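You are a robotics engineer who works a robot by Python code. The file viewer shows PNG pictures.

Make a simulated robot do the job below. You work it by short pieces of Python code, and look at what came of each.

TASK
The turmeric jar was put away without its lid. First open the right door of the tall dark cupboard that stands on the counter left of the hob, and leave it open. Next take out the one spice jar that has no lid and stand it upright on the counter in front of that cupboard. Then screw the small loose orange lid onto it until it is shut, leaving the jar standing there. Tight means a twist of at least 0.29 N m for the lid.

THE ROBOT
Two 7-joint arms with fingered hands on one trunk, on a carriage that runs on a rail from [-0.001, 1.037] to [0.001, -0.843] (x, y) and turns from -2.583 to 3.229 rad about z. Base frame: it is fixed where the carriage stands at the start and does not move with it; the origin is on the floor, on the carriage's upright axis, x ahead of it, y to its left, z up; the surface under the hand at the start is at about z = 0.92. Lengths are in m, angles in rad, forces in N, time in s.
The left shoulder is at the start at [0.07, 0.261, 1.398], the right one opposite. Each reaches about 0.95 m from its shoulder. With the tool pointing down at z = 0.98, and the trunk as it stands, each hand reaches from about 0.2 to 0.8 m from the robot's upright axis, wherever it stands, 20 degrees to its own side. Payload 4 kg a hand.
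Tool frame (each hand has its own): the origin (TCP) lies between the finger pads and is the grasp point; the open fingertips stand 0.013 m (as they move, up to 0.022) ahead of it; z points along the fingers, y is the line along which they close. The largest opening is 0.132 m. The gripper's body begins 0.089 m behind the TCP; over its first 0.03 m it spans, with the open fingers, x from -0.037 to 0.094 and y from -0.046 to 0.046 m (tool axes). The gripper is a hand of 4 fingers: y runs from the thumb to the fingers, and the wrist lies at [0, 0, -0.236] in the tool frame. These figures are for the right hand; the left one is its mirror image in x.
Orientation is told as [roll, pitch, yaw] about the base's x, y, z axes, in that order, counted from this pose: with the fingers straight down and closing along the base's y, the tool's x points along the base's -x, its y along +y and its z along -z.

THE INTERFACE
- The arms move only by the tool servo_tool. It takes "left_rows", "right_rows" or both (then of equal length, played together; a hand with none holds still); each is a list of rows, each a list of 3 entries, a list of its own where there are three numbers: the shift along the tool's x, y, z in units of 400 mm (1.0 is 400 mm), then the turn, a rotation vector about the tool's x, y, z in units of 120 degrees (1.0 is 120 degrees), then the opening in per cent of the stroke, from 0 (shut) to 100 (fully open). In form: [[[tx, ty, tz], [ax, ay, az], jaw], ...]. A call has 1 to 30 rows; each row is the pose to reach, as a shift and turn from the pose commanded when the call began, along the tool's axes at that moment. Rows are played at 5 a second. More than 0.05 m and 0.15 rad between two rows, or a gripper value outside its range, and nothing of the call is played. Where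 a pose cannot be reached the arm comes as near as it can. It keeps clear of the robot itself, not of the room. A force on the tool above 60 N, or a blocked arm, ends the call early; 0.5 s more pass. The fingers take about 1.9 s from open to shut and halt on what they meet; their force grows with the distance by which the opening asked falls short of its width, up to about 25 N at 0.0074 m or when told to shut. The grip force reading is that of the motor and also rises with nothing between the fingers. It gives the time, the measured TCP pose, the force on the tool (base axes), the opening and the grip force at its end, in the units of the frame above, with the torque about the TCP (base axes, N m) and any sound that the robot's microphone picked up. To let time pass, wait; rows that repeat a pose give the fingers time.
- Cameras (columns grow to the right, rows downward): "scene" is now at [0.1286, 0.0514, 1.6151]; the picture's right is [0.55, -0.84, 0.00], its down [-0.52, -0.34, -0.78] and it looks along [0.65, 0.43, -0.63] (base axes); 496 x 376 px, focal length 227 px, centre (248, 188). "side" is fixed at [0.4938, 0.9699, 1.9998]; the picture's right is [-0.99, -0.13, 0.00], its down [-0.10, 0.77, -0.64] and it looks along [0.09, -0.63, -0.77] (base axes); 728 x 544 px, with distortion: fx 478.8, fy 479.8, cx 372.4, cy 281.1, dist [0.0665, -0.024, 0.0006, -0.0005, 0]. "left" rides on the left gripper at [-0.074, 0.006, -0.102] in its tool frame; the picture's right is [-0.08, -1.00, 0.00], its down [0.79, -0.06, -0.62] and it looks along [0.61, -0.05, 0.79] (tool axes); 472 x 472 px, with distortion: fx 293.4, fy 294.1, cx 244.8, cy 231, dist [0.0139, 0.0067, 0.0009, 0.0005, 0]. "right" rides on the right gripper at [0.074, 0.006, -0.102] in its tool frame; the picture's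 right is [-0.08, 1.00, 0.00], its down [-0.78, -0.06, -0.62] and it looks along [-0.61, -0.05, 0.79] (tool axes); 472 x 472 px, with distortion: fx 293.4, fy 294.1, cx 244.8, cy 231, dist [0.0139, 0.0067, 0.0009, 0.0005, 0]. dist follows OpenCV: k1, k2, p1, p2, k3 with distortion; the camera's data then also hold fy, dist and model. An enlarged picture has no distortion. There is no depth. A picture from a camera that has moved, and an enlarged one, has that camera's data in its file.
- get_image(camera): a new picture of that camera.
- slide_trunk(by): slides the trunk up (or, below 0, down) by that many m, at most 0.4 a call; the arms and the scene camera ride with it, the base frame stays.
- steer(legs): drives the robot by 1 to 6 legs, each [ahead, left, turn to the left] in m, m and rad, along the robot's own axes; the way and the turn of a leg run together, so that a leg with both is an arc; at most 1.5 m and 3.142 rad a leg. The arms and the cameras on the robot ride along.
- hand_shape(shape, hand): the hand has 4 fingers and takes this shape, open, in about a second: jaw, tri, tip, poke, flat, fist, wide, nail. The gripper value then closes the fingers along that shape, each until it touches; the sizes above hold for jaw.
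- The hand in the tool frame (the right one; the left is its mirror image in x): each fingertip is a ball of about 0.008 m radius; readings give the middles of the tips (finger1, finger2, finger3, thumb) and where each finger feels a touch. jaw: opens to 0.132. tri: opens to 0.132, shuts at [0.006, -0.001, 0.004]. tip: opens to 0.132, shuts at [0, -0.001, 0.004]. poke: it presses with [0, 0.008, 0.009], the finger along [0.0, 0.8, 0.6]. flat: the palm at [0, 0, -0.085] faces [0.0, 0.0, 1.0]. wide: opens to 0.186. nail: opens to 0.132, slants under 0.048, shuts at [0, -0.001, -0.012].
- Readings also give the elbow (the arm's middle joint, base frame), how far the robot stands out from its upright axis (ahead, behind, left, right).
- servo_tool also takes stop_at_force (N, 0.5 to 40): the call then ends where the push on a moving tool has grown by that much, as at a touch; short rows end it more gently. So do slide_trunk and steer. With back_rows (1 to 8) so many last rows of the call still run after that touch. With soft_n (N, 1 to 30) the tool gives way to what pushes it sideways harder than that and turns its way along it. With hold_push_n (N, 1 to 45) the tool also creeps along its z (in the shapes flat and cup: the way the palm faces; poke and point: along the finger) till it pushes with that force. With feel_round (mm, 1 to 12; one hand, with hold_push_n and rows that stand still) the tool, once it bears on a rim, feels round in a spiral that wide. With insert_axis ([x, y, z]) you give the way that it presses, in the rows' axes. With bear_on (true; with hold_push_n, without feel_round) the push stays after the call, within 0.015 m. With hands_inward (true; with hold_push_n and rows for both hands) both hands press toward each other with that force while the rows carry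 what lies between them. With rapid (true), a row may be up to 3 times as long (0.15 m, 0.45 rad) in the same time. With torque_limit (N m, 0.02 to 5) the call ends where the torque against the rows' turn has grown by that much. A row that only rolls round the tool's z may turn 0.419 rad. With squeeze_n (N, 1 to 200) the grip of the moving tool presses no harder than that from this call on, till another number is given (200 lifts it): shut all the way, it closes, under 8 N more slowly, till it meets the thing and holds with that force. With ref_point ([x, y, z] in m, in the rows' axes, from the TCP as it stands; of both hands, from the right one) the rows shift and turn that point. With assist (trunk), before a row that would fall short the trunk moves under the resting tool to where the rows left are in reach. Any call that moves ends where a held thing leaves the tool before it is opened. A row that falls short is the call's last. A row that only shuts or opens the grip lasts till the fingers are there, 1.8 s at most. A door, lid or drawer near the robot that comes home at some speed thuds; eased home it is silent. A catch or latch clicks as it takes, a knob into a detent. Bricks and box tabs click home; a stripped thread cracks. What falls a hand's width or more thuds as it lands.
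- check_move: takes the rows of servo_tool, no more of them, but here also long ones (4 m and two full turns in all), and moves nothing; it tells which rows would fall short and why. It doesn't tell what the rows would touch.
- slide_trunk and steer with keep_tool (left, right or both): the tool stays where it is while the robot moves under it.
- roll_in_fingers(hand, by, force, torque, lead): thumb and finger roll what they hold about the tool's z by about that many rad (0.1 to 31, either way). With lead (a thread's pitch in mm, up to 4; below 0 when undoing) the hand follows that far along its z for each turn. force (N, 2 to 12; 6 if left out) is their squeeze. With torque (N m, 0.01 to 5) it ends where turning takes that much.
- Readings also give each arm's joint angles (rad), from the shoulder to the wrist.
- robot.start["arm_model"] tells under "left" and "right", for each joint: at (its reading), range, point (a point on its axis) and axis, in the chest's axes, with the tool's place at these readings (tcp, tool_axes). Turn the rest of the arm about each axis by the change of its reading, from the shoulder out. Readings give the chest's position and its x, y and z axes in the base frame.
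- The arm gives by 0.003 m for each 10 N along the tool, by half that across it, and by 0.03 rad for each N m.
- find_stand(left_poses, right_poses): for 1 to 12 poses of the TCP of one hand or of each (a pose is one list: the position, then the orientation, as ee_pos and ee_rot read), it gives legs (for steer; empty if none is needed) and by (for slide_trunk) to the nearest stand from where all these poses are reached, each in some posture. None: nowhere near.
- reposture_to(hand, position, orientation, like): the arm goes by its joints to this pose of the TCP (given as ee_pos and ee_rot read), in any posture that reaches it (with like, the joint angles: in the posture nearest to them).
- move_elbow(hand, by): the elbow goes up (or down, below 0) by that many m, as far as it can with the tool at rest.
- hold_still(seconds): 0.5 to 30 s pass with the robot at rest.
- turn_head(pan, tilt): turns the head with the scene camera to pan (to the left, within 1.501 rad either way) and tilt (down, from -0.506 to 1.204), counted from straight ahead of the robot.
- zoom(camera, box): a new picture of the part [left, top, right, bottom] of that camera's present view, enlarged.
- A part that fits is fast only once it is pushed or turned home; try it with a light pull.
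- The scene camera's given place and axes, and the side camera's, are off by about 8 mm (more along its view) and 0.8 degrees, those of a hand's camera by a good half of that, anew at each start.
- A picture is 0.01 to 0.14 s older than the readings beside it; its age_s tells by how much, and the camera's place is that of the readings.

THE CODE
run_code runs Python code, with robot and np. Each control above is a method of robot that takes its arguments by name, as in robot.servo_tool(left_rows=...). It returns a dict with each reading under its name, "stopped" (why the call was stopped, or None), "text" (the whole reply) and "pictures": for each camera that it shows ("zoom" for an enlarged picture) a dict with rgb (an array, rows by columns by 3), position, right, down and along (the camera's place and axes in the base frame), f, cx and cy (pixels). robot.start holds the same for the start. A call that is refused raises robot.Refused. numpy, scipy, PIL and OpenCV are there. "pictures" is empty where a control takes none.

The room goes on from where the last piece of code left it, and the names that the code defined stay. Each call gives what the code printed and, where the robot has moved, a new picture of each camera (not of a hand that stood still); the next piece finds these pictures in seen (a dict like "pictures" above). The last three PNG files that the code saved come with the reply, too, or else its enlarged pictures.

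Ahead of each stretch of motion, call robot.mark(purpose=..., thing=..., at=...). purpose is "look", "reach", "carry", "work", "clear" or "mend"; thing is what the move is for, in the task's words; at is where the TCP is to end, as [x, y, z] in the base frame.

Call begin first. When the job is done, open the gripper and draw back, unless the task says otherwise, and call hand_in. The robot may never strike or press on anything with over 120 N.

Request:
begin()

```text
The code runs in /workdir/runs/start0.
t: 0.0
left_ee_pos: [0.3296, 0.4055, 1.4717]
left_ee_rot: [0.002, -0.001, 0.0]
left_force: [0.1, 0.9, -0.2]
left_wrist_torque: [-0.01, -0.03, 0.04]
left_opening: 0.1318
left_finger_force: 0.1
left_shape: jaw
left_fingertips: [[-0.0225, 0.0743, 0.0046], [0.0002, 0.0742, 0.0058], [0.0232, 0.0743, 0.005], [-0.0003, -0.076, 0.0043]]
left_joint angles: [0.272, 2.262, 0.115, 1.88, -0.794, 1.721, -1.257]
left_elbow: [0.0367, 0.547, 1.6399]
right_ee_pos: [0.4846, 0.0022, 1.5666]
right_ee_rot: [0.0, 0.0, 0.001]
right_force: [-0.1, 0.3, 0.2]
right_wrist_torque: [-0.01, 0.03, 0.0]
right_opening: 0.1318
right_finger_force: 0.2
right_shape: jaw
right_fingertips: [[0.0234, 0.0744, 0.0052], [-0.0002, 0.074, 0.0047], [-0.023, 0.0745, 0.0047], [0.0, -0.0747, 0.0037]]
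right_joint angles: [2.313, 0.112, -1.388, 1.276, 2.257, -1.976, -0.188]
right_elbow: [0.3404, -0.2694, 1.6544]
trunk travel left (down, up): [-0.875, 0.065]
robot x, y, heading: [0.0008, 0.002, -0.003]
stands out: [0.526, 0.219, 1.247, 1.054]
chest position: [-0.0011, 0.0009, 1.3974]
chest axes: [[1.0, 0.0, 0.0], [0.0, 1.0, 0.0], [0.0, 0.0, 1.0]]
head pan, tilt: [0.579, 0.677]
at 0 s; pictures: scene, right, left, side
```

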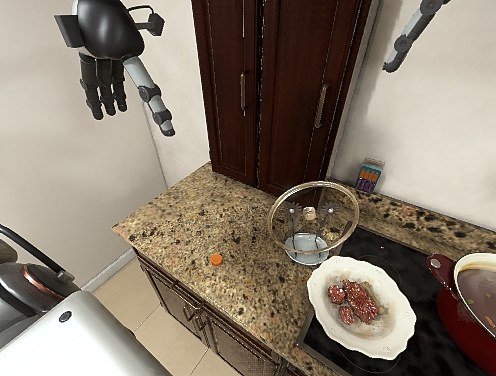

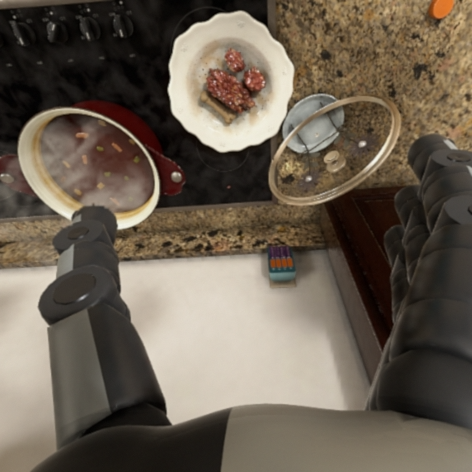

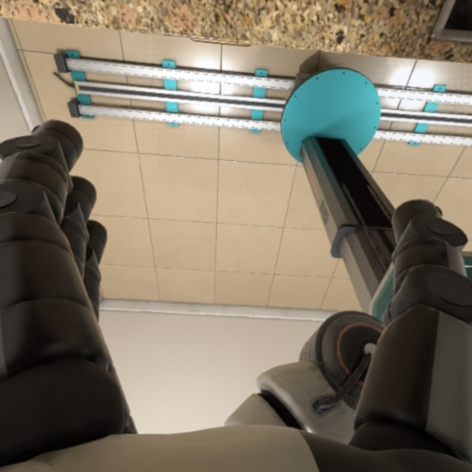

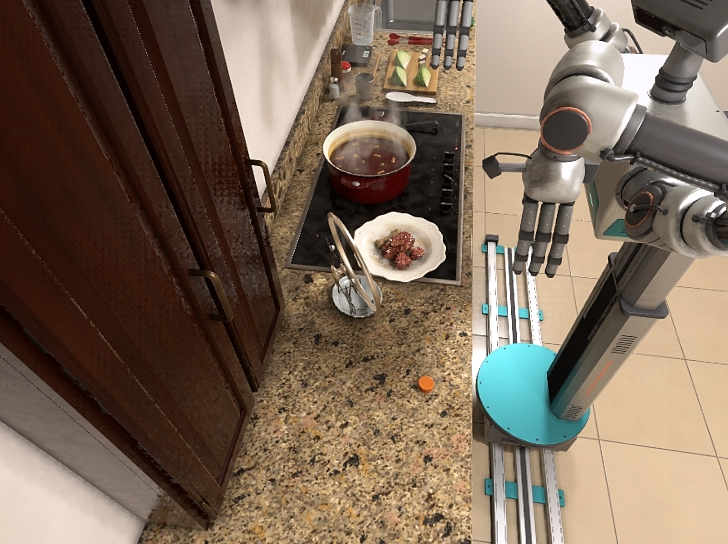

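```python
import numpy as np, cv2, json
from PIL import Image
np.set_printoptions(precision=4, suppress=True)
print(robot.start.keys())
for k,v in robot.start['pictures'].items():
    print(k, {a:(b if a!='rgb' else b.shape) for a,b in v.items()})
print(robot.start['arm_model'])
print([m for m in dir(robot) if not m.startswith('_')])
z1=robot.zoom(camera='scene', box=[170,0,390,220])
z2=robot.zoom(camera='side', box=[140,100,500,460])
print(z1['pictures']['zoom'].keys(), z1['text'])
```

```text
dict_keys(['stopped', 'text', 't', 'left_ee_pos', 'left_ee_rot', 'left_force', 'left_wrist_torque', 'left_opening', 'left_finger_force', 'left_shape', 'left_fingertips', 'left_joint angles', 'left_elbow', 'right_ee_pos', 'right_ee_rot', 'right_force', 'right_wrist_torque', 'right_opening', 'right_finger_force', 'right_shape', 'right_fingertips', 'right_joint angles', 'right_elbow', 'trunk travel left (down, up)', 'robot x, y, heading', 'stands out', 'chest position', 'chest axes', 'head pan, tilt', 'pictures', 'arm_model'])
scene {'position': array([0.1286, 0.0514, 1.6151]), 'right': array([ 0.5473, -0.837 ,  0.    ]), 'down': array([-0.5245, -0.343 , -0.7793]), 'along': array([ 0.6522,  0.4265, -0.6267]), 'f': 227.4, 'cx': 248.0, 'cy': 188.0, 'age_s': 0.031, 'rgb': (376, 496, 3)}
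right {'position': array([0.4102, 0.0087, 1.6686]), 'right': array([ 0.077 ,  0.997 , -0.0012]), 'down': array([ 0.7842, -0.0599,  0.6176]), 'along': array([ 0.6157, -0.0486, -0.7865]), 'f': 293.4, 'cx': 244.8, 'cy': 231.0, 'fy': 294.1, 'dist': array([0.0139, 0.0067, 0.0009, 0.0005, 0.    ]), 'model': 'radial', 'age_s': 0.031, 'rgb': (472, 472, 3)}
left {'position': array([0.4017, 0.4097, 1.5724]), 'right': array([ 0.0778, -0.997 ,  0.0014]), 'down': array([-0.785 , -0.0604,  0.6166]), 'along': array([-0.6147, -0.049 , -0.7873]), 'f': 293.4, 'cx': 244.8, 'cy': 231.0, 'fy': 294.1, 'dist': array([0.0139, 0.0067, 0.0009, 0.0005, 0.    ]), 'model': 'radial', 'age_s': 0.047, 'rgb': (472, 472, 3)}
side {'position': array([0.4938, 0.9699, 1.9998]), 'right': array([-0.991 , -0.1339,  0.    ]), 'down': array([-0.1034,  0.7653, -0.6353]), 'along': array([ 0.0851, -0.6296, -0.7723]), 'f': 478.8, 'cx': 372.4, 'cy': 281.1, 'fy': 479.8, 'dist': array([ 0.0665, -0.024 ,  0.0006, -0.0005,  0.    ]), 'model': 'radial', 'age_s': 0.066, 'rgb': (544, 728, 3)}
{'left': {'at': [0.27245, 2.2623, 0.11572, 1.87989, -0.795, 1.72055, -1.25751], 'range': [[-1.15192, 2.96706], [-0.40143, 2.56563], [-2.56563, 2.56563], [0.03491, 2.51327], [-2.86234, 2.86234], [-2.00713, 2.00713], [-3.00197, 3.00197]], 'point': [[0.07, 0.1879, 0.0], [0.07, 0.261, 0.0], [0.0508, 0.3471, 0.0687], [0.0353, 0.5457, 0.2399], [0.1385, 0.5358, 0.2774], [0.3299, 0.4058, 0.311], [0.33, 0.4058, 0.256]], 'axis': [[0.0, -1.0, 0.0], [0.9631, 0.0, 0.2691], [0.1716, -0.7703, -0.6142], [0.3172, 0.6334, -0.7058], [-0.9407, 0.3044, -0.1495], [0.3079, 0.9514, 0.0], [-0.0004, 0.0001, 1.0]], 'slides': [False, False, False, False, False, False, False], 'tcp': [0.33, 0.4058, 0.0746], 'tool_axes': [[-1.0, -0.0004, -0.0004], [-0.0004, 1.0, -0.0001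], [0.0004, -0.0001, -1.0]]}, 'right': {'at': [2.31343, 0.11188, -1.38719, 1.27618, 2.25741, -1.97659, -0.1878], 'range': [[-1.15192, 2.96706], [-0.40143, 2.56563], [-2.56563, 2.56563], [0.03491, 2.51327], [-2.86234, 2.86234], [-2.00713, 2.00713], [-3.00197, 3.00197]], 'point': [[0.07, -0.188, 0.0], [0.07, -0.2611, 0.0], [0.1518, -0.2735, 0.0751], [0.3414, -0.2721, 0.2569], [0.3819, -0.1889, 0.3169], [0.4841, 0.0018, 0.4056], [0.4842, 0.0018, 0.3506]], 'axis': [[0.0, -1.0, 0.0], [0.6762, 0.0, -0.7367], [0.7321, -0.1117, 0.672], [-0.6799, -0.1814, 0.7105], [0.1718, 0.9026, 0.3948], [0.9824, -0.187, 0.0], [0.0, 0.0002, -1.0]], 'slides': [False, False, False, False, False, False, False], 'tcp': [0.4842, 0.0019, 0.1693], 'tool_axes': [[-1.0, 0.0002, 0.0], [0.0002, 1.0, 0.0002], [0.0, 0.0002, -1.0]]}}
['Refused', 'start']
dict_keys(['position', 'right', 'down', 'along', 'f', 'cx', 'cy', 'age_s', 'rgb']) 1.71 times; it has an f, cx and cy of its own
at 0 s; pictures: 002_zoom.png, 003_zoom.png
```

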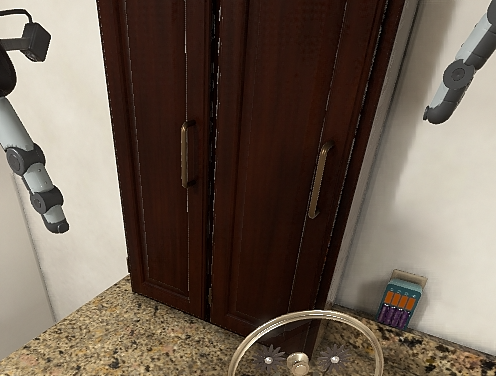

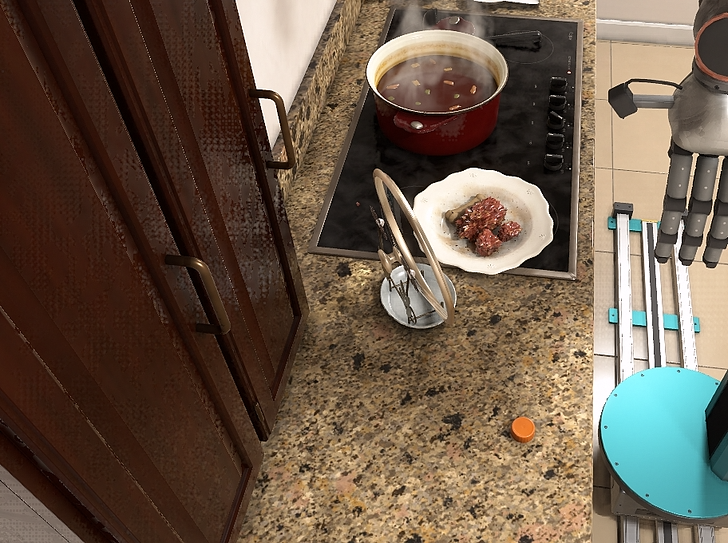

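```python
def ray(cam,u,v):
    f=cam['f']; fy=cam.get('fy',f)
    if 'dist' in cam and cam['dist'] is not None:
        K=np.array([[f,0,cam['cx']],[0,fy,cam['cy']],[0,0,1.]])
        p=cv2.undistortPoints(np.array([[[u,v]]],float),K,np.array(cam['dist'],float))[0,0]
        x,y=p
    else:
        x=(u-cam['cx'])/f; y=(v-cam['cy'])/fy
    d=x*np.array(cam['right'])+y*np.array(cam['down'])+np.array(cam['along'])
    return np.array(cam['position'],float), d/np.linalg.norm(d)
def onz(cam,u,v,z):
    o,d=ray(cam,u,v); return o+d*(z-o[2])/d[2]
def onplane(cam,u,v,p,n):
    o,d=ray(cam,u,v); n=np.array(n,float); return o+d*((np.array(p)-o)@n)/(d@n)
def tri(*obs):
    A=np.zeros((3,3));b=np.zeros(3);rs=[]
    for cam,u,v in obs:
        o,d=ray(cam,u,v);M=np.eye(3)-np.outer(d,d);A+=M;b+=M@o;rs.append((o,d))
    p=np.linalg.solve(A,b)
    return p,[float(np.linalg.norm(np.cross(p-o,d))) for o,d in rs]
def proj(cam,p):
    q=np.array(p,float)-cam['position']
    x,y,z=q@cam['right'],q@cam['down'],q@cam['along']
    x/=z;y/=z
    if 'dist' in cam and cam['dist'] is not None:
        k1,k2,p1,p2,k3=cam['dist'];r2=x*x+y*y
        s=1+k1*r2+k2*r2*r2+k3*r2**3
        x,y=x*s+2*p1*x*y+p2*(r2+2*x*x),y*s+p1*(r2+2*y*y)+2*p2*x*y
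    return np.array([cam['cx']+cam['f']*x,cam['cy']+cam.get('fy',cam['f'])*y])
def zoom(cam,box,name=None,gain=1.0):
    z=robot.zoom(camera=cam,box=list(box))['pictures']['zoom']
    if name:
        im=z['rgb'].astype(float)/255
        im=(im**(1/gain)*255).clip(0,255).astype(np.uint8)
        Image.fromarray(im).save(name+'.png')
    return z
S0=robot.start['pictures']
za=zoom('scene',[200,50,350,210],'a',1.8)
zb=zoom('side',[170,140,320,410],'b',1.8)
zc=zoom('side',[130,340,330,544],'c',1.8)
```

```text
at 0 s; pictures: a.png, b.png, c.png
```

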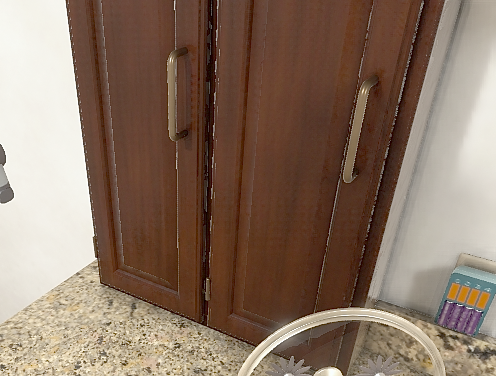

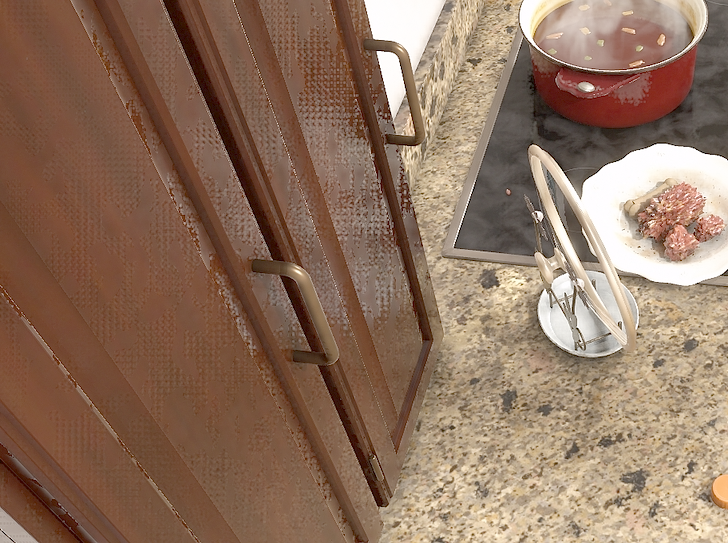

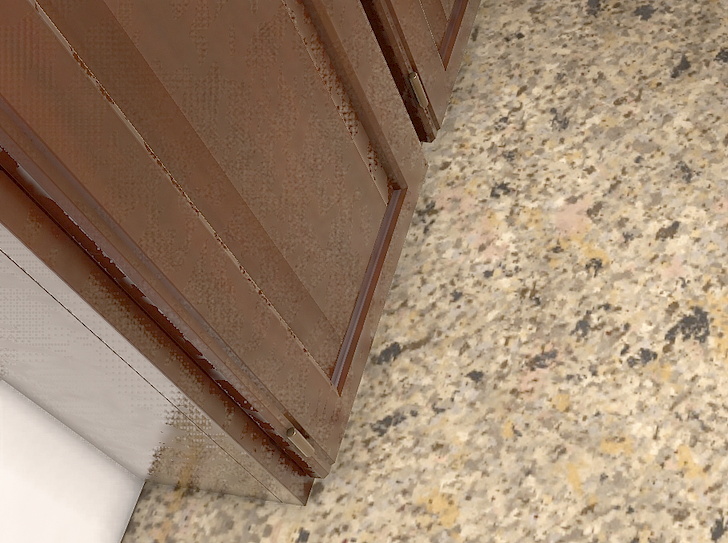

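```python
print('handle top foot',tri((za,375,79),(zb,368,45)))
print('handle bot foot',tri((za,354,174),(zb,389,139)))
print('handle top bend',tri((za,365,89),(zb,402,51)))
print('handle bot bend',tri((za,347,178),(zb,420,138)))
print('L handle top foot',tri((za,185,50),(zb,255,265)))
print('L handle bot foot',tri((za,185,132),(zb,295,356)))
print('hinge',tri((za,208,289),(zb,376,467)), tri((za,208,289),(zc,419,90)))
print('L hinge',tri((za,96,246),(zc,299,443)))
print('door bl corner',tri((za,208,326),(zb,388,505)))
print('lid',tri((S0['scene'],217,259),(S0['side'],426,382),(S0['right'],443,7)))
print('lid',tri((S0['scene'],217,259),(S0['side'],426,382)))
print('glass knob',tri((S0['scene'],310,213),(S0['side'],336,270),(S0['right'],334,160)))
print('dish',tri((S0['scene'],306,248),(S0['side'],356,297),(S0['right'],313,124)))
for n,(u,v) in dict(doorBR=(444,337),doorBL=(388,505)).items():
    print(n,onz(zb,u,v,0.93))
print(onz(zc,307,504,.92),onz(zc,146,481,.92))
for u,v in [(472,540),(471,300),(473,100)]: print('edge',onz(S0['side'],u,v,.92))
for u,v in [(112,229),(210,162),(300,368)]: print('edge',onz(S0['scene'],u,v,.92))
zd=zoom('scene',[255,165,375,275],'a',1.2)
ze=zoom('side',[300,195,440,335],'b',1.2)
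zf=zoom('side',[400,360,452,400],'c',1.0)
```

```text
handle top foot (array([0.8363, 0.241 , 1.4343]), [0.006561830363407104, 0.006561830363407678])
handle bot foot (array([0.838 , 0.2423, 1.3134]), [0.005006465444010005, 0.005006465444009885])
handle top bend (array([0.8034, 0.2414, 1.4304]), [0.006167705977063574, 0.0061677059770638715])
handle bot bend (array([0.8041, 0.2419, 1.3194]), [0.005822641806046444, 0.00582264180604638])
L handle top foot (array([0.841 , 0.5218, 1.4348]), [0.006243933299645383, 0.006243933299645431])
L handle bot foot (array([0.8413, 0.523 , 1.3157]), [0.007060181126505767, 0.007060181126506262])
hinge (array([0.8425, 0.4729, 1.0289]), [0.007908223289148825, 0.00790822328914878]) (array([0.8419, 0.4732, 1.0287]), [0.008535259354436095, 0.008535259354435977])
L hinge (array([0.8453, 0.7544, 1.03  ]), [0.009503840389666774, 0.009503840389666663])
door bl corner (array([0.8467, 0.4731, 0.9356]), [0.008438480297667583, 0.008438480297667823])
lid (array([0.4498, 0.3952, 0.9315]), [0.005046096872173481, 0.012007622000002414, 0.007796360124813599])
lid (array([0.4454, 0.3945, 0.9324]), [0.008240011437275986, 0.008240011437275789])
glass knob (array([0.6988, 0.1793, 1.0651]), [0.005180120722069843, 0.0049947877488565485, 0.002583137811729584])
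dish (array([0.6586, 0.1562, 0.9326]), [0.0065335432029932925, 0.010419384417089653, 0.00522846703088391])
doorBR [0.8364 0.2235 0.93  ]
doorBL [0.8411 0.4766 0.93  ]
[0.8543 0.777  0.92  ] [0.9821 0.778  0.92  ]
edge [0.3262 0.7244 0.92  ]
edge [0.3279 0.1206 0.92  ]
edge [ 0.3275 -0.9341  0.92  ]
edge [0.3373 0.8353 0.92  ]
edge [0.9312 0.8344 0.92  ]
edge [0.331  0.0311 0.92  ]
at 0 s; pictures: a.png, b.png, c.png
```

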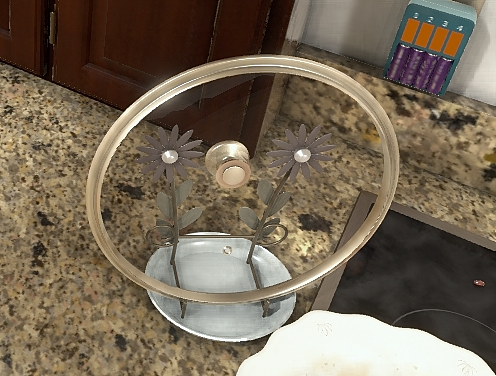

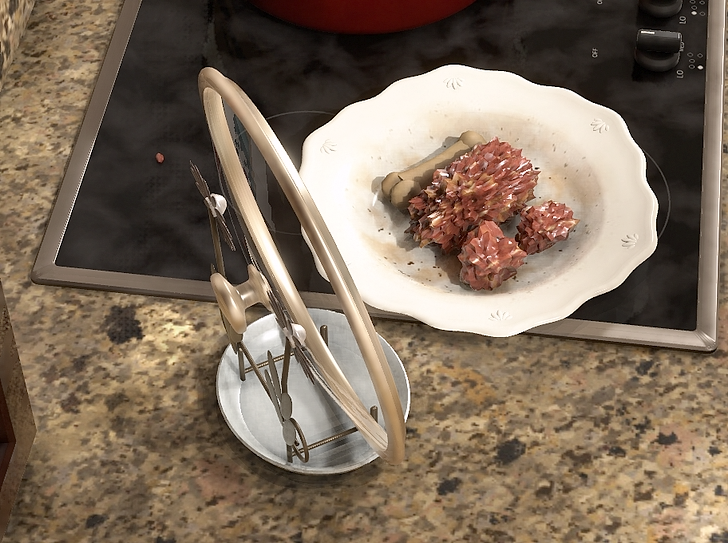

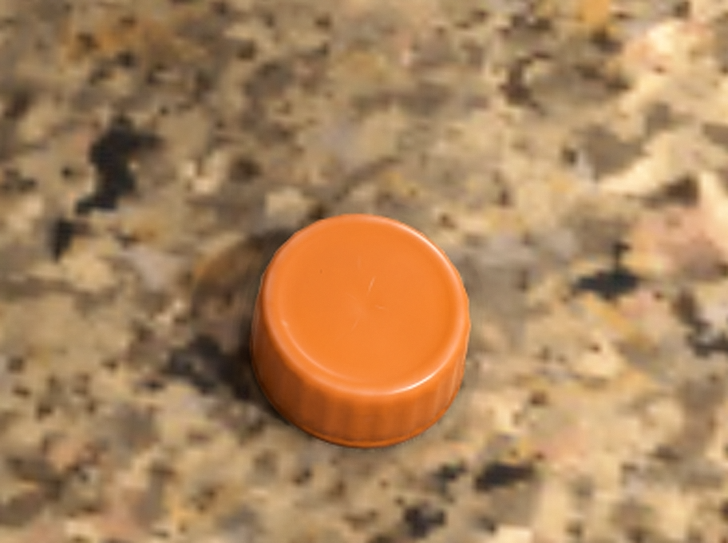

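```python
from scipy.spatial.transform import Rotation as Rot, Slerp
from scipy.optimize import least_squares
R0=np.diag([-1.,1,-1])
def rpy2R(r): return Rot.from_euler('xyz',r).as_matrix()@R0
def R2rpy(R): return Rot.from_matrix(R@R0.T).as_euler('xyz')
def Rz(a): return Rot.from_euler('z',a).as_matrix()
def Ry(a): return Rot.from_euler('y',a).as_matrix()
def Rx(a): return Rot.from_euler('x',a).as_matrix()
D=np.deg2rad
AM=robot.start['arm_model']
def fk(hand,q,chest,CR=np.eye(3)):
    m=AM[hand];R=np.eye(3);t=np.zeros(3);pts=[]
    for i in range(7):
        p=np.array(m['point'][i]);a=np.array(m['axis'][i]);a=a/np.linalg.norm(a)
        pts.append(R@p+t)
        Ri=Rot.from_rotvec(a*(q[i]-m['at'][i])).as_matrix()
        t=t+R@(p-Ri@p);R=R@Ri
    T=np.array(m['tool_axes']).T
    return chest+CR@(R@np.array(m['tcp'])+t),CR@R@T,[chest+CR@x for x in pts]
def ik(hand,p,R,chest,q0,CR=np.eye(3),w=0.01):
    rg=np.array(AM[hand]['range']);q0=np.clip(q0,rg[:,0]+1e-3,rg[:,1]-1e-3)
    def res(q):
        pp,RR,_=fk(hand,q,chest,CR)
        return np.r_[(pp-p)*5,Rot.from_matrix(RR@R.T).as_rotvec(),w*(q-q0)]
    s=least_squares(res,q0,bounds=(rg[:,0],rg[:,1]))
    return s.x,np.linalg.norm(s.fun[:6])
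# glass lid rim fit
obs=[(zd,u,v) for u,v in [(87,200),(110,130),(180,78),(270,56),(360,85),(399,160),(375,230),(310,282),(215,304),(130,280)]]
obs+=[(ze,u,v) for u,v in [(205,68),(250,100),(310,195),(370,325),(403,420),(398,462),(340,410),(280,320),(220,180),(200,100)]]
obs+=[(S0['right'],u,v) for u,v in [(269,180),(285,135),(330,103),(375,96),(401,122),(385,165),(345,195),(295,206)]]
def circ(x,n=360):
    c=x[:3];nn=np.array([np.cos(x[3])*np.cos(x[4]),np.sin(x[3])*np.cos(x[4]),np.sin(x[4])])
    a=np.cross(nn,[0,0,1]);a/=np.linalg.norm(a);b=np.cross(nn,a);t=np.linspace(0,2*np.pi,n)
    return c+x[5]*(np.outer(np.cos(t),a)+np.outer(np.sin(t),b))
def rr(x):
    P=circ(x,1500);out=[]
    for cam,u,v in obs:
        o,d=ray(cam,u,v);out.append(np.linalg.norm(np.cross(P-o,d),axis=1).min())
    return out
s=least_squares(rr,[0.66,0.17,1.06,0.4,0,0.125],diff_step=1e-3);GL=circ(s.x)
print(s.x,np.abs(s.fun).max(),GL.min(0),GL.max(0))
H=np.array([0.842,0.473]);dd=np.linalg.norm(GL[:,:2]-H,axis=1);print('nearest to hinge',dd.min(),GL[dd.argmin()])
print(GL[::30])
print('left wall',onz(S0['left'],17,50,0),onz(S0['left'],45,125,0),'back',onz(S0['left'],200,303,0))
print('backsplash',onz(S0['right'],230,213,.92),onz(S0['scene'],400,238,.92))
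ch=np.array(robot.start['chest position'])
for h in ('left','right'): print(fk(h,robot.start[h+'_joint angles'],ch)[0])
```

```text
[ 0.6607  0.1543  1.0766  0.6015 -0.132   0.148 ] 0.010572204208025425 [0.5754 0.0317 0.9299] [0.746  0.2768 1.2233]
nearest to hinge 0.32077010040565657 [0.6076 0.2541 1.1721]
[[0.7444 0.0322 1.0766]
 [0.7251 0.0432 1.003 ]
 [0.6884 0.084  0.9493]
 [0.6443 0.1438 0.9299]
 [0.6045 0.2064 0.95  ]
 [0.5799 0.2549 1.0042]
 [0.5771 0.2764 1.0779]
 [0.5968 0.2649 1.1512]
 [0.6337 0.2236 1.2045]
 [0.6778 0.1637 1.2233]
 [0.7174 0.1012 1.2025]
 [0.7417 0.053  1.1479]]
left wall [0.1329 1.4232 0.    ] [-0.2006  1.4162  0.    ] back [-1.619   0.6277  0.    ]
backsplash [ 0.9223 -0.0778  0.92  ] [ 0.9149 -0.1301  0.92  ]
[0.3287 0.4066 1.4717]
[0.4835 0.0027 1.5664]
at 0 s; pictures: none, as the robot has not moved
```

```python
def Rfw(hand,yaw=0,down=0):
    R=Rz(yaw)@Ry(-np.pi/2+down)@R0
    return R if hand=='left' else R@Rz(np.pi)
H3=np.array([0.842,0.473,1.375]);rel=np.array([0.803,0.241,1.375])-H3
def track(hand,poses,chest,q,pr=1):
    for i,(p,R) in enumerate(poses):
        q,e=ik(hand,p,R,chest,q)
        if i%pr==0 or i==len(poses)-1:
            pts=fk(hand,q,chest)[2]
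            print(i,p,'q',np.round(q,2),'e %.3f'%e,'elb',np.round(pts[3],2))
    return q
def lin(p0,Ra,p1,Rb,n):
    sl=Slerp([0,1],Rot.from_matrix([Ra,Rb]))
    return [(p0+(p1-p0)*t,sl(t).as_matrix()) for t in np.linspace(0,1,n+1)[1:]]
for yb in (0.3,0.42):
    print('yb',yb)
    ch=np.array([0,yb,1.3974]);q=np.array(robot.start['left_joint angles'])
    p0,Ra,_=fk('left',q,ch)
    ps=lin(p0,Ra,np.array([0.72,0.26,1.375]),Rfw('left',D(-10)),12)
    ps+=[(H3+Rz(-t)@rel,Rfw('left',D(-10)-t)) for t in D(np.arange(0,111,10))]
    track('left',ps,ch,q,3)
    q=np.array(robot.start['right_joint angles']);p0,Ra,_=fk('right',q,ch)
    for sgn in (1,-1):
        print('right',sgn)
        ps=[(p0+(np.array([0.5,yb-0.3,1.42])-p0)*t,Ry(-np.pi/2*t)@R0@Rz(sgn*np.pi*t)) for t in np.linspace(0,1,21)]
        track('right',ps,ch,q,5)
```

```text
yb 0.3
0 [0.3623 0.6686 1.4637] q [ 0.22  2.29  0.19  1.94 -0.79  1.54 -1.19] e 0.000 elb [0.05 0.84 1.65]
3 [0.4599 0.5571 1.4395] q [ 0.01  2.46  0.36  2.08 -0.92  0.95 -0.91] e 0.000 elb [0.1  0.79 1.69]
6 [0.5574 0.4457 1.4153] q [-0.45  2.57  0.87  2.08 -1.69  0.87 -0.13] e 0.000 elb [0.23 0.74 1.68]
9 [0.655  0.3343 1.3911] q [-1.15  2.57  1.45  2.03 -2.51  1.16 -0.01] e 0.156 elb [0.37 0.74 1.53]
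12 [0.803 0.241 1.375] q [-1.15  2.57  1.27  1.78 -2.83  0.6   0.1 ] e 0.713 elb [0.37 0.74 1.52]
15 [0.6922 0.2916 1.375 ] q [-1.15  2.57  1.27  1.89 -2.86  0.52  0.11] e 0.140 elb [0.37 0.74 1.52]
18 [0.6216 0.3908 1.375 ] q [-0.99  2.37  0.8   1.7  -2.2  -0.63 -0.65] e 0.000 elb [0.32 0.8  1.53]
21 [0.61  0.512 1.375] q [-1.1   2.45  0.74  1.14 -2.57 -1.54 -0.28] e 0.000 elb [0.35 0.78 1.51]
23 [0.6373 0.589  1.375 ] q [-1.15  2.57  0.6   0.76 -2.52 -1.98 -0.24] e 0.246 elb [0.37 0.75 1.5 ]
right 1
0 [0.4846 0.3018 1.5664] q [ 2.31  0.11 -1.39  1.28  2.26 -1.98 -0.19] e 0.000 elb [0.34 0.03 1.65]
5 [0.4884 0.2264 1.5298] q [ 2.46  0.44 -1.58  1.89  2.06 -1.62  0.67] e 0.000 elb [ 0.29 -0.09  1.67]
10 [0.4923 0.1509 1.4932] q [ 2.53  0.72 -1.74  2.39  1.62 -1.44  1.65] e 0.000 elb [ 0.25 -0.18  1.64]
15 [0.4961 0.0755 1.4566] q [ 1.6   0.77 -0.95  2.51  1.04 -2.01  2.2 ] e 0.267 elb [ 0.35 -0.2   1.42]
20 [0.5  0.   1.42] q [ 0.77 -0.4  -0.06  2.51 -0.52 -1.8   1.25] e 0.320 elb [0.33 0.19 1.17]
right -1
0 [0.4846 0.3018 1.5664] q [ 2.31  0.11 -1.39  1.28  2.26 -1.98 -0.19] e 0.000 elb [0.34 0.03 1.65]
5 [0.4884 0.2264 1.5298] q [ 2.22  0.42 -1.3   1.9   1.93 -1.85 -0.8 ] e 0.000 elb [ 0.34 -0.09  1.62]
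10 [0.4923 0.1509 1.4932] q [ 2.13  0.71 -1.31  2.39  1.54 -1.77 -1.49] e 0.000 elb [ 0.32 -0.18  1.57]
15 [0.4961 0.0755 1.4566] q [ 1.6   0.77 -0.95  2.51  1.04 -2.01 -2.52] e 0.267 elb [ 0.35 -0.2   1.42]
20 [0.5  0.   1.42] q [ 2.19  1.46 -2.57  2.51 -0.64 -1.02 -2.72] e 0.275 elb [ 0.13 -0.33  1.41]
yb 0.42
0 [0.3623 0.7786 1.4637] q [ 0.2   2.31  0.2   1.95 -0.78  1.52 -1.17] e 0.000 elb [0.05 0.95 1.65]
3 [0.4599 0.6371 1.4395] q [-0.02  2.56  0.42  2.08 -0.87  0.89 -0.85] e 0.000 elb [0.11 0.87 1.72]
6 [0.5574 0.4957 1.4153] q [-1.07  2.57  1.63  2.02 -1.94  1.46 -0.17] e 0.017 elb [0.36 0.86 1.56]
9 [0.655  0.3543 1.3911] q [-1.15  2.57  1.45  2.   -2.47  0.91 -0.05] e 0.503 elb [0.37 0.86 1.53]
12 [0.803 0.241 1.375] q [-1.15  2.57  1.32  1.81 -2.77  0.5   0.03] e 1.165 elb [0.37 0.86 1.52]
15 [0.6922 0.2916 1.375 ] q [-1.15  2.57  1.31  1.91 -2.86  0.39  0.1 ] e 0.553 elb [0.37 0.86 1.52]
18 [0.6216 0.3908 1.375 ] q [-1.15  2.56  1.01  1.67 -1.99 -0.44 -0.87] e 0.001 elb [0.37 0.86 1.51]
21 [0.61  0.512 1.375] q [-1.13  2.57  0.85  1.26 -2.54 -1.28 -0.31] e 0.000 elb [0.37 0.86 1.52]
23 [0.6373 0.589  1.375 ] q [-1.15  2.57  0.85  1.02 -2.67 -1.65 -0.2 ] e 0.244 elb [0.38 0.86 1.51]
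right 1
0 [0.4846 0.4218 1.5664] q [ 2.31  0.11 -1.39  1.28  2.26 -1.98 -0.19] e 0.000 elb [0.34 0.15 1.65]
5 [0.4884 0.3464 1.5298] q [ 2.46  0.44 -1.58  1.89  2.06 -1.62  0.67] e 0.000 elb [0.29 0.03 1.67]
10 [0.4923 0.2709 1.4932] q [ 2.53  0.72 -1.74  2.39  1.62 -1.44  1.65] e 0.000 elb [ 0.25 -0.06  1.64]
15 [0.4961 0.1955 1.4566] q [ 1.6   0.77 -0.95  2.51  1.04 -2.01  2.2 ] e 0.267 elb [ 0.35 -0.08  1.42]
20 [0.5  0.12 1.42] q [ 0.77 -0.4  -0.06  2.51 -0.52 -1.8   1.25] e 0.320 elb [0.33 0.31 1.17]
right -1
0 [0.4846 0.4218 1.5664] q [ 2.31  0.11 -1.39  1.28  2.26 -1.98 -0.19] e 0.000 elb [0.34 0.15 1.65]
5 [0.4884 0.3464 1.5298] q [ 2.22  0.42 -1.3   1.9   1.93 -1.85 -0.8 ] e 0.000 elb [0.34 0.03 1.62]
10 [0.4923 0.2709 1.4932] q [ 2.13  0.71 -1.31  2.39  1.54 -1.77 -1.49] e 0.000 elb [ 0.32 -0.06  1.57]
15 [0.4961 0.1955 1.4566] q [ 1.6   0.77 -0.95  2.51  1.04 -2.01 -2.52] e 0.267 elb [ 0.35 -0.08  1.42]
20 [0.5  0.12 1.42] q [ 2.19  1.46 -2.57  2.51 -0.64 -1.02 -2.72] e 0.275 elb [ 0.13 -0.21  1.41]
at 0 s; pictures: none, as the robot has not moved
```

```python
rng=np.random.default_rng(0)
def margin(hand,q):
    rg=np.array(AM[hand]['range']);return np.minimum(q-rg[:,0],rg[:,1]-q)
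def allik(hand,p,R,chest,n=40,CR=np.eye(3)):
    rg=np.array(AM[hand]['range']);out=[]
    for k in range(n):
        q,e=ik(hand,p,R,chest,rng.uniform(rg[:,0],rg[:,1]),CR,w=0.002)
        if e<2e-3: out.append(q)
    out.sort(key=lambda q:-margin(hand,q).min())
    return out
def show(hand,qs,chest,k=6):
    for q in qs[:k]: print(np.round(q,2),'m %.2f'%margin(hand,q).min(),'elb',np.round(fk(hand,q,chest)[2][3],2))
for yb in (0.0,0.3):
    ch=np.array([0,yb,1.3974])
    for t in (0,100):
        print('yb',yb,'door',t)
        show('left',allik('left',H3+Rz(-D(t))@rel,Rfw('left',D(-10-t*0.85)),ch),ch,8)
ch=np.array([0,.35,1.3974])
print('right');show('right',allik('right',np.array([0.68,0.1,1.42]),Rfw('right',D(15)),ch),ch,10)
```

```text
yb 0.0 door 0
[ 0.72  0.27 -0.38  1.77  0.06 -0.82  1.98] m 0.68 elb [0.33 0.35 1.15]
[ 0.72  0.18  0.05  1.67 -2.7   0.84 -1.77] m 0.17 elb [0.33 0.33 1.14]
[ 0.72  0.23  0.    1.67 -2.7   0.83 -1.71] m 0.17 elb [0.33 0.34 1.15]
[ 0.87  0.58 -0.42  1.68 -2.75  0.73 -1.15] m 0.11 elb [0.33 0.46 1.21]
[ 0.78 -0.31  0.53  1.68 -2.75  0.99 -2.4 ] m 0.09 elb [0.34 0.16 1.16]
[ 1.1   0.77 -1.14  1.73 -0.16 -0.7   2.94] m 0.07 elb [0.33 0.5  1.28]
[ 1.01  0.72 -0.66  1.69 -2.81  0.71 -0.88] m 0.06 elb [0.33 0.49 1.26]
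[ 1.07  0.75 -0.76  1.7  -2.83  0.7  -0.78] m 0.03 elb [0.33 0.5  1.28]
yb 0.0 door 100
yb 0.3 door 0
[ 1.02 -0.04 -0.99  1.35 -0.44 -0.96  2.69] m 0.31 elb [0.4  0.52 1.22]
[ 0.96 -0.1  -0.87  1.34 -0.5  -0.92  2.58] m 0.30 elb [0.38 0.5  1.2 ]
[ 1.93  0.05 -2.33  1.47  0.12 -1.06 -2.4 ] m 0.24 elb [0.43 0.56 1.51]
[ 1.63  0.16 -1.9   1.43 -0.06 -1.09 -2.8 ] m 0.21 elb [0.44 0.59 1.41]
[ 0.83 -0.29 -0.61  1.32 -0.6  -0.81  2.31] m 0.12 elb [0.35 0.44 1.18]
[ 0.8  -0.36 -0.52  1.32 -0.64 -0.77  2.21] m 0.04 elb [0.34 0.42 1.18]
[ 0.81 -0.3  -0.27  1.51  2.83  0.82 -1.35] m 0.03 elb [0.35 0.44 1.18]
[ 0.83 -0.26 -0.32  1.51  2.83  0.84 -1.29] m 0.03 elb [0.35 0.46 1.18]
yb 0.3 door 100
[ 0.89  0.59 -0.08  1.41  2.22 -1.66  0.72] m 0.35 elb [0.33 0.77 1.23]
[ 1.77  0.94 -2.16  1.3   0.32  1.39  2.76] m 0.24 elb [0.31 0.85 1.43]
[ 1.66  0.96 -1.97  1.27  0.21  1.38  2.84] m 0.16 elb [0.31 0.85 1.41]
[ 0.95  0.64 -0.46  1.08 -0.77  1.62 -2.86] m 0.15 elb [0.34 0.77 1.24]
[ 0.89  0.36  0.22  1.44  1.98 -1.88  0.85] m 0.13 elb [0.36 0.7  1.2 ]
[ 0.97  0.7  -0.58  1.09 -0.67  1.58 -2.9 ] m 0.10 elb [0.33 0.79 1.25]
[ 0.92  0.35  0.1   1.02 -1.28  1.91 -2.7 ] m 0.10 elb [0.37 0.69 1.21]
[ 2.07  0.73 -2.49  1.1  -2.53 -1.55 -0.29] m 0.08 elb [0.34 0.8  1.51]
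right
[ 0.63  0.39  0.06  2.07 -2.54  1.1  -1.55] m 0.33 elb [ 0.3  -0.06  1.14]
[ 0.62  0.3   0.13  2.07 -2.55  1.14 -1.65] m 0.32 elb [ 0.3  -0.03  1.13]
[ 0.75  0.8  -0.64  2.21  0.13 -0.93  2.48] m 0.30 elb [ 0.28 -0.16  1.21]
[ 0.71  0.73 -0.56  2.22  0.15 -0.96  2.38] m 0.29 elb [ 0.28 -0.15  1.19]
[ 0.63  0.12  0.25  2.07 -2.57  1.23 -1.85] m 0.29 elb [0.31 0.04 1.12]
[ 0.65  0.57 -0.42  2.23  0.2  -1.03  2.18] m 0.29 elb [ 0.29 -0.1   1.16]
[ 0.64  0.52 -0.38  2.23  0.21 -1.05  2.11] m 0.28 elb [ 0.29 -0.09  1.15]
[ 0.63  0.52 -0.38  2.23  0.21 -1.06  2.11] m 0.28 elb [ 0.29 -0.08  1.15]
[ 0.62  0.42 -0.31  2.23  0.23 -1.1   1.99] m 0.28 elb [ 0.29 -0.05  1.13]
[ 0.61  0.2  -0.16  2.24  0.25 -1.21  1.74] m 0.28 elb [0.3  0.02 1.11]
at 0 s; pictures: none, as the robot has not moved
```

```python
ST=dict(robot.start)
def pose(h): return np.array(ST[h+'_ee_pos'],float),rpy2R(ST[h+'_ee_rot'])
def mkrows(p0,Ra,ps):
    return [[list(map(float,Ra.T@(p-p0)/0.4)),list(map(float,Rot.from_matrix(Ra.T@R).as_rotvec()/D(120))),float(j)] for p,R,j in ps]
p0,Ra=pose('left')
for yb in (0.0,0.15,0.3):
  for roll in (0,np.pi):
    off=np.array([0,-yb,0])
    Rg=lambda y:Rfw('left',y)@Rz(roll)
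    ps=lin(p0,Ra,np.array([0.72,0.255,1.385])+off,Rg(D(-5)),10)
    ps+=[(H3+Rz(-t)@rel+off,Rg(D(-5)-t*0.85)) for t in D(np.arange(0,101,10))]
    r=robot.check_move(left_rows=mkrows(p0,Ra,[(p,R,50) for p,R in ps]))
    print(yb,roll,r['text'])
print(r.keys())
```

```text
0.0 0 left hand would fall short: row 10, 11, 12, 13, 14, 20, 21 (row 10: joint 1, 5 at its end (1 is at the shoulder); short by 0.017 m and 0.07 rad; no clear posture reaches the last pose from here; it does with the tool turned by [0.0, 0.0, 0.524] rad about the base axes; with assist the robot looks for a place from which the rows are in reach)
left fingertips at the last pose, as now bent (base frame): [[0.695, 0.547, 1.398], [0.695, 0.547, 1.375], [0.695, 0.547, 1.352], [0.545, 0.548, 1.375]]
0.0 3.141592653589793 left hand would fall short: row 20, 21 (row 20: joint 1, 6 at its end (1 is at the shoulder); short by 0.011 m and 0.035 rad; no clear posture reaches the last pose from here; it does with the tool turned by [0.0, 0.0, 0.524] rad about the base axes; with assist the robot looks for a place from which the rows are in reach)
left fingertips at the last pose, as now bent (base frame): [[0.547, 0.547, 1.352], [0.547, 0.547, 1.375], [0.547, 0.547, 1.398], [0.697, 0.548, 1.375]]
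0.15 0 left hand would fall short: row 10, 11, 12, 13, 14, 15, 16 (row 10: joint 1, 2, 5 at its end (1 is at the shoulder); short by 0.021 m and 0.07 rad; another posture of the arm reaches the last pose; with assist the robot looks for a place from which the rows are in reach)
left fingertips at the last pose, as now bent (base frame): [[0.695, 0.397, 1.398], [0.695, 0.397, 1.375], [0.695, 0.397, 1.352], [0.545, 0.398, 1.375]]
0.15 3.141592653589793 left hand would fall short: row 10, 11, 12 (row 10: joint 1, 2 at its end (1 is at the shoulder); short by 0.012 m and 0.07 rad; another posture of the arm reaches the last pose; with assist the robot looks for a place from which the rows are in reach)
left fingertips at the last pose, as now bent (base frame): [[0.547, 0.397, 1.352], [0.547, 0.397, 1.375], [0.547, 0.397, 1.398], [0.697, 0.398, 1.375]]
0.3 0 left hand would fall short: row 8, 9, 10, 11, 12, 13, 14, 15, 16, 17, 18, 19 (row 8: joint 1, 2 at its end (1 is at the shoulder); short by 0.063 m and 0.157 rad; another posture of the arm reaches the last pose; with assist the robot looks for a place from which the rows are in reach)
left fingertips at the last pose, as now bent (base frame): [[0.695, 0.247, 1.399], [0.695, 0.247, 1.376], [0.695, 0.247, 1.353], [0.545, 0.248, 1.376]]
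0.3 3.141592653589793 left hand would fall short: row 9, 10, 11, 12, 13, 14, 15 (row 9: joint 1, 2 at its end (1 is at the shoulder); short by 0.036 m and 0.192 rad; another posture of the arm reaches the last pose; with assist the robot looks for a place from which the rows are in reach)
left fingertips at the last pose, as now bent (base frame): [[0.547, 0.247, 1.353], [0.547, 0.247, 1.376], [0.547, 0.247, 1.399], [0.697, 0.248, 1.376]]
dict_keys(['stopped', 'text', 'left hand would fall short', 'left fingertips at the last pose, as now bent (base frame)', 'pictures'])
at 0 s; pictures: scene, side
```

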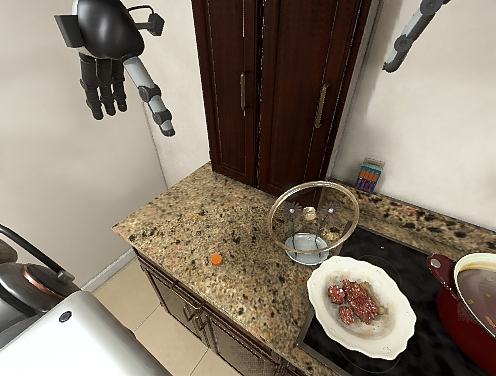

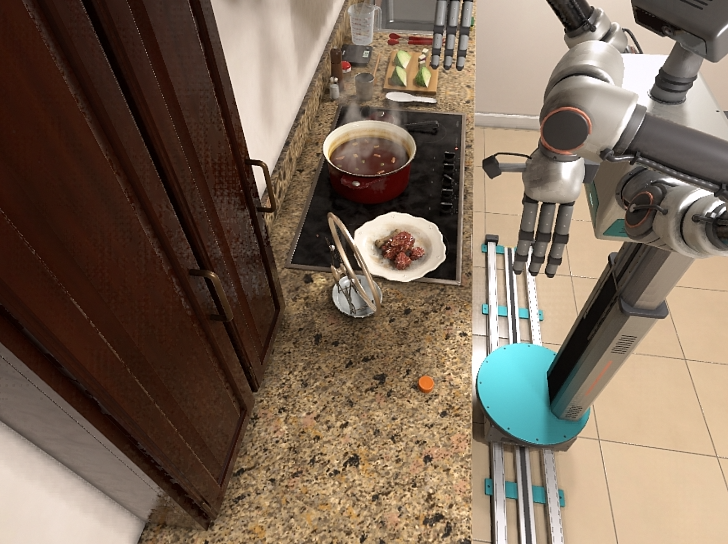

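```python
from scipy.optimize import brentq
def unit(v): v=np.array(v,float);return v/np.linalg.norm(v)
def rv(a,t): return Rot.from_rotvec(np.multiply.outer(t,a)).as_matrix()
def decomp(Rs,a1,a2,a3):
    # Rs (n,3,3) = R(a1,t1)R(a2,t2)R(a3,t3); returns list of 2 (n,3)
    v=Rs@a3;c=v@a1
    A=a1@(a3-a2*(a2@a3));B=a1@np.cross(a2,a3);C=c-(a1@a2)*(a2@a3)
    ph=np.arctan2(B,A);d=np.arccos(np.clip(C/np.hypot(A,B),-1,1));out=[]
    for sg in (1,-1):
        t2=ph+sg*d;R2=rv(a2,t2);u=R2@a3
        up=u-np.outer(u@a1,a1);vp=v-np.outer(v@a1,a1)
        t1=np.arctan2(np.cross(up,vp)@a1,(up*vp).sum(1));R1=rv(a1,t1)
        R3=np.transpose(R1@R2,(0,2,1))@Rs
        t3=Rot.from_matrix(R3).as_rotvec()@a3
        out.append(np.c_[t1,t2,t3])
    return out
def wrap(x): return (x+np.pi)%(2*np.pi)-np.pi
def sols(hand,p,R,chest,CR=np.eye(3),n=120):
    m=AM[hand];P=np.array(m['point']);A=np.array([unit(a) for a in m['axis']]);at=np.array(m['at']);rg=np.array(m['range'])
    T0=Rot.from_matrix(np.array(m['tool_axes']).T).as_matrix()
    p=CR.T@(p-chest);R=CR.T@R
    s=P[1];w0=P[5];w=p+R@(T0.T@(w0-np.array(m['tcp'])));L=np.linalg.norm(w-s)
    w4=lambda q:P[3]+rv(A[3],q-at[3])@(w0-P[3])
    f=lambda q:np.linalg.norm(w4(q)-s)-L
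    lo=0.2
    if f(lo)*f(rg[3,1])>0: return np.zeros((0,7)),np.zeros((0,3))
    q4=brentq(f,lo,rg[3,1]);a=unit(w4(q4)-s);b=unit(w-s)
    Ra=Rot.align_vectors([b],[a])[0].as_matrix()
    Rs=rv(b,np.linspace(-np.pi,np.pi,n,endpoint=False))@Ra
    Rw=np.transpose(Rs@rv(A[3],q4-at[3]),(0,2,1))@R@T0.T
    el=s+Rs@(P[3]-s);out=[];E=[]
    for sh in decomp(Rs,*A[:3]):
        for wr in decomp(Rw,*A[4:]):
            q=wrap(np.c_[sh,np.full(n,q4-at[3]),wr]+at)
            ok=((q>rg[:,0])&(q<rg[:,1])).all(1);out.append(q[ok]);E.append(el[ok])
    return np.vstack(out),chest+np.vstack(E)@CR.T
def best_path(hand,ps,chest,q0=None,CR=np.eye(3),step=0.45):
    rg=np.array(AM[hand]['range']);prev=None;hist=[]
    if q0 is not None: prev=np.array([q0]);sc=np.array([9.]);cost=np.array([0.])
    for i,pr in enumerate(ps):
        Q,E=sols(hand,pr[0],pr[1],chest,CR)
        if len(Q)==0: return -1,i,None
        mg=np.minimum(Q-rg[:,0],rg[:,1]-Q).min(1)
        if prev is None: s2=mg;bk=None;c2=np.zeros(len(Q))
        else:
            d=np.abs(Q[:,None]-prev[None]);ok=d.max(2)<step
            S=np.where(ok,np.minimum(sc[None],mg[:,None]),-9);Cc=cost[None]+(d**2).sum(2)
            bk=(S-0.02*Cc).argmax(1);ii=np.arange(len(Q));s2=S[ii,bk];c2=Cc[ii,bk]
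            if s2.max()<0: return -1,i,None
        hist.append((Q,E,bk));prev=Q;sc=s2;cost=c2
    k=(sc-0.02*cost).argmax();best=sc[k];path=[]
    for Q,E,bk in hist[::-1]:
        path.append(np.r_[Q[k],E[k]])
        if bk is not None:k=bk[k]
    return best,len(ps),np.array(path[::-1])
for yb in (0.1,0.2,0.3,0.4):
  for roll in (0,np.pi):
    ch=np.array([0,yb,1.3974]);Rg=lambda y:Rfw('left',y)@Rz(roll)
    ps=[(np.array([x,0.245,1.385]),Rg(D(-5))) for x in (0.72,0.76)]
    ps+=[(H3+Rz(-t)@rel,Rg(D(-5)-t*0.85)) for t in D(np.arange(0,106,5))]
    b,i,pa=best_path('left',ps,ch)
    print(yb,roll,round(b,2),i)
    if pa is not None: print(np.round(pa[[0,8,16,-1]],2))
```

```text
0.1 0 -1 22
0.1 3.141592653589793 -1 22
0.2 0 0.11 24
[[ 0.84  0.13 -0.85  1.78 -0.43 -1.15  2.49  0.36  0.49  1.17]
 [ 0.63  0.2  -0.43  1.91  0.36 -0.79  1.73  0.31  0.52  1.12]
 [ 0.56  0.62 -0.12  1.71  1.89 -1.04  0.71  0.26  0.67  1.16]
 [ 1.2   0.83 -0.93  0.67  2.71 -1.89  0.03  0.33  0.72  1.32]]
0.2 3.141592653589793 0.06 24
[[ 1.61  0.44 -1.78  1.78 -0.07 -1.25  0.21  0.42  0.59  1.4 ]
 [ 1.73  0.8  -1.97  1.91 -0.44 -0.62  0.54  0.35  0.71  1.43]
 [ 2.09  1.17 -2.42  1.71 -2.57 -0.78  2.59  0.22  0.8   1.46]
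 [ 1.7   0.9  -2.14  0.67 -2.8  -1.94  2.91  0.32  0.74  1.41]]
0.3 0 0.3 24
[[ 0.91 -0.07 -0.96  1.58 -0.55 -1.19  2.58  0.37  0.51  1.18]
 [ 0.68  0.04 -0.61  1.83  0.07 -0.81  1.92  0.33  0.56  1.12]
 [ 0.59  0.3  -0.13  1.82  1.48 -1.08  0.92  0.3   0.67  1.12]
 [ 0.96  0.6  -0.36  1.    2.28 -1.7   0.3   0.34  0.76  1.24]]
0.3 3.141592653589793 0.43 24
[[ 1.52  0.18 -1.68  1.58 -0.08 -1.32  0.12  0.44  0.6   1.38]
 [ 1.26  0.53 -1.39  1.83 -0.16 -0.73 -0.13  0.39  0.72  1.3 ]
 [ 1.39  1.08 -1.54  1.82  0.13  0.4  -0.27  0.27  0.88  1.36]
 [ 1.34  0.92 -1.36  1.   -0.13  1.57 -0.05  0.31  0.84  1.35]]
0.4 0 0.2 24
[[ 1.82 -0.14 -2.02  1.29  0.26 -1.23 -2.74  0.43  0.58  1.47]
 [ 1.96  0.18 -2.22  1.66 -0.17 -0.87 -2.37  0.42  0.7   1.52]
 [ 2.02  0.76 -2.35  1.85 -1.78 -0.55 -1.2   0.34  0.9   1.5 ]
 [ 1.91  0.78 -2.37  1.19 -2.62 -1.44 -0.4   0.34  0.91  1.47]]
0.4 3.141592653589793 0.23 24
[[ 1.56 -0.09 -1.72  1.29 -0.01 -1.3   0.15  0.44  0.6   1.39]
 [ 1.34  0.28 -1.49  1.66 -0.19 -0.84 -0.05  0.43  0.73  1.32]
 [ 1.37  0.87 -1.51  1.85  0.22  0.16 -0.37  0.33  0.92  1.35]
 [ 1.53  0.87 -1.7   1.19  0.08  1.33 -0.16  0.33  0.93  1.38]]
at 0 s; pictures: none, as the robot has not moved
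```

```python
def upd(r,pr=True):
    global ST
    for k,v in r.items():
        if k not in('pictures',): ST[k]=v
    if pr: print(r['text'])
    return r
robot.mark(purpose='reach',thing='right door of the tall dark cupboard',at=[0.33,0.72,1.47])
upd(robot.steer(legs=[[0,0.32,0]]),False);print(ST['stopped'])
upd(robot.turn_head(pan=0.05,tilt=0.5))
```

```text
None
t: 4.1
left_ee_pos: [0.3304, 0.7321, 1.4735]
left_ee_rot: [0.0, 0.0, -0.003]
left_force: [-0.1, -0.1, -0.7]
left_wrist_torque: [0.02, -0.01, -0.02]
left_opening: 0.1318
left_finger_force: 0.1
left_shape: jaw
left_fingertips: [[-0.0225, 0.0743, 0.0046], [0.0002, 0.0742, 0.0058], [0.0232, 0.0743, 0.005], [-0.0003, -0.076, 0.0043]]
left_joint angles: [0.272, 2.262, 0.115, 1.88, -0.794, 1.721, -1.257]
left_elbow: [0.0347, 0.871, 1.6391]
right_ee_pos: [0.4837, 0.3291, 1.5667]
right_ee_rot: [0.002, 0.001, -0.002]
right_force: [0.0, 0.2, -0.5]
right_wrist_torque: [0.01, 0.01, -0.02]
right_opening: 0.1318
right_finger_force: 0.0
right_shape: jaw
right_fingertips: [[0.0234, 0.0744, 0.0052], [-0.0002, 0.074, 0.0047], [-0.023, 0.0745, 0.0047], [0.0, -0.0747, 0.0037]]
right_joint angles: [2.313, 0.112, -1.388, 1.276, 2.257, -1.976, -0.188]
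right_elbow: [0.3381, 0.0536, 1.6553]
trunk travel left (down, up): [-0.875, 0.065]
robot x, y, heading: [0.0039, 0.3269, -0.0]
stands out: [0.526, 0.219, 0.919, 1.382]
chest position: [-0.0013, 0.3284, 1.399]
chest axes: [[1.0, -0.0036, 0.0], [0.0036, 1.0, -0.0002], [0.0, 0.0002, 1.0]]
head pan, tilt: [0.049, 0.499]
at 4 s; pictures: scene, right, left, side
```

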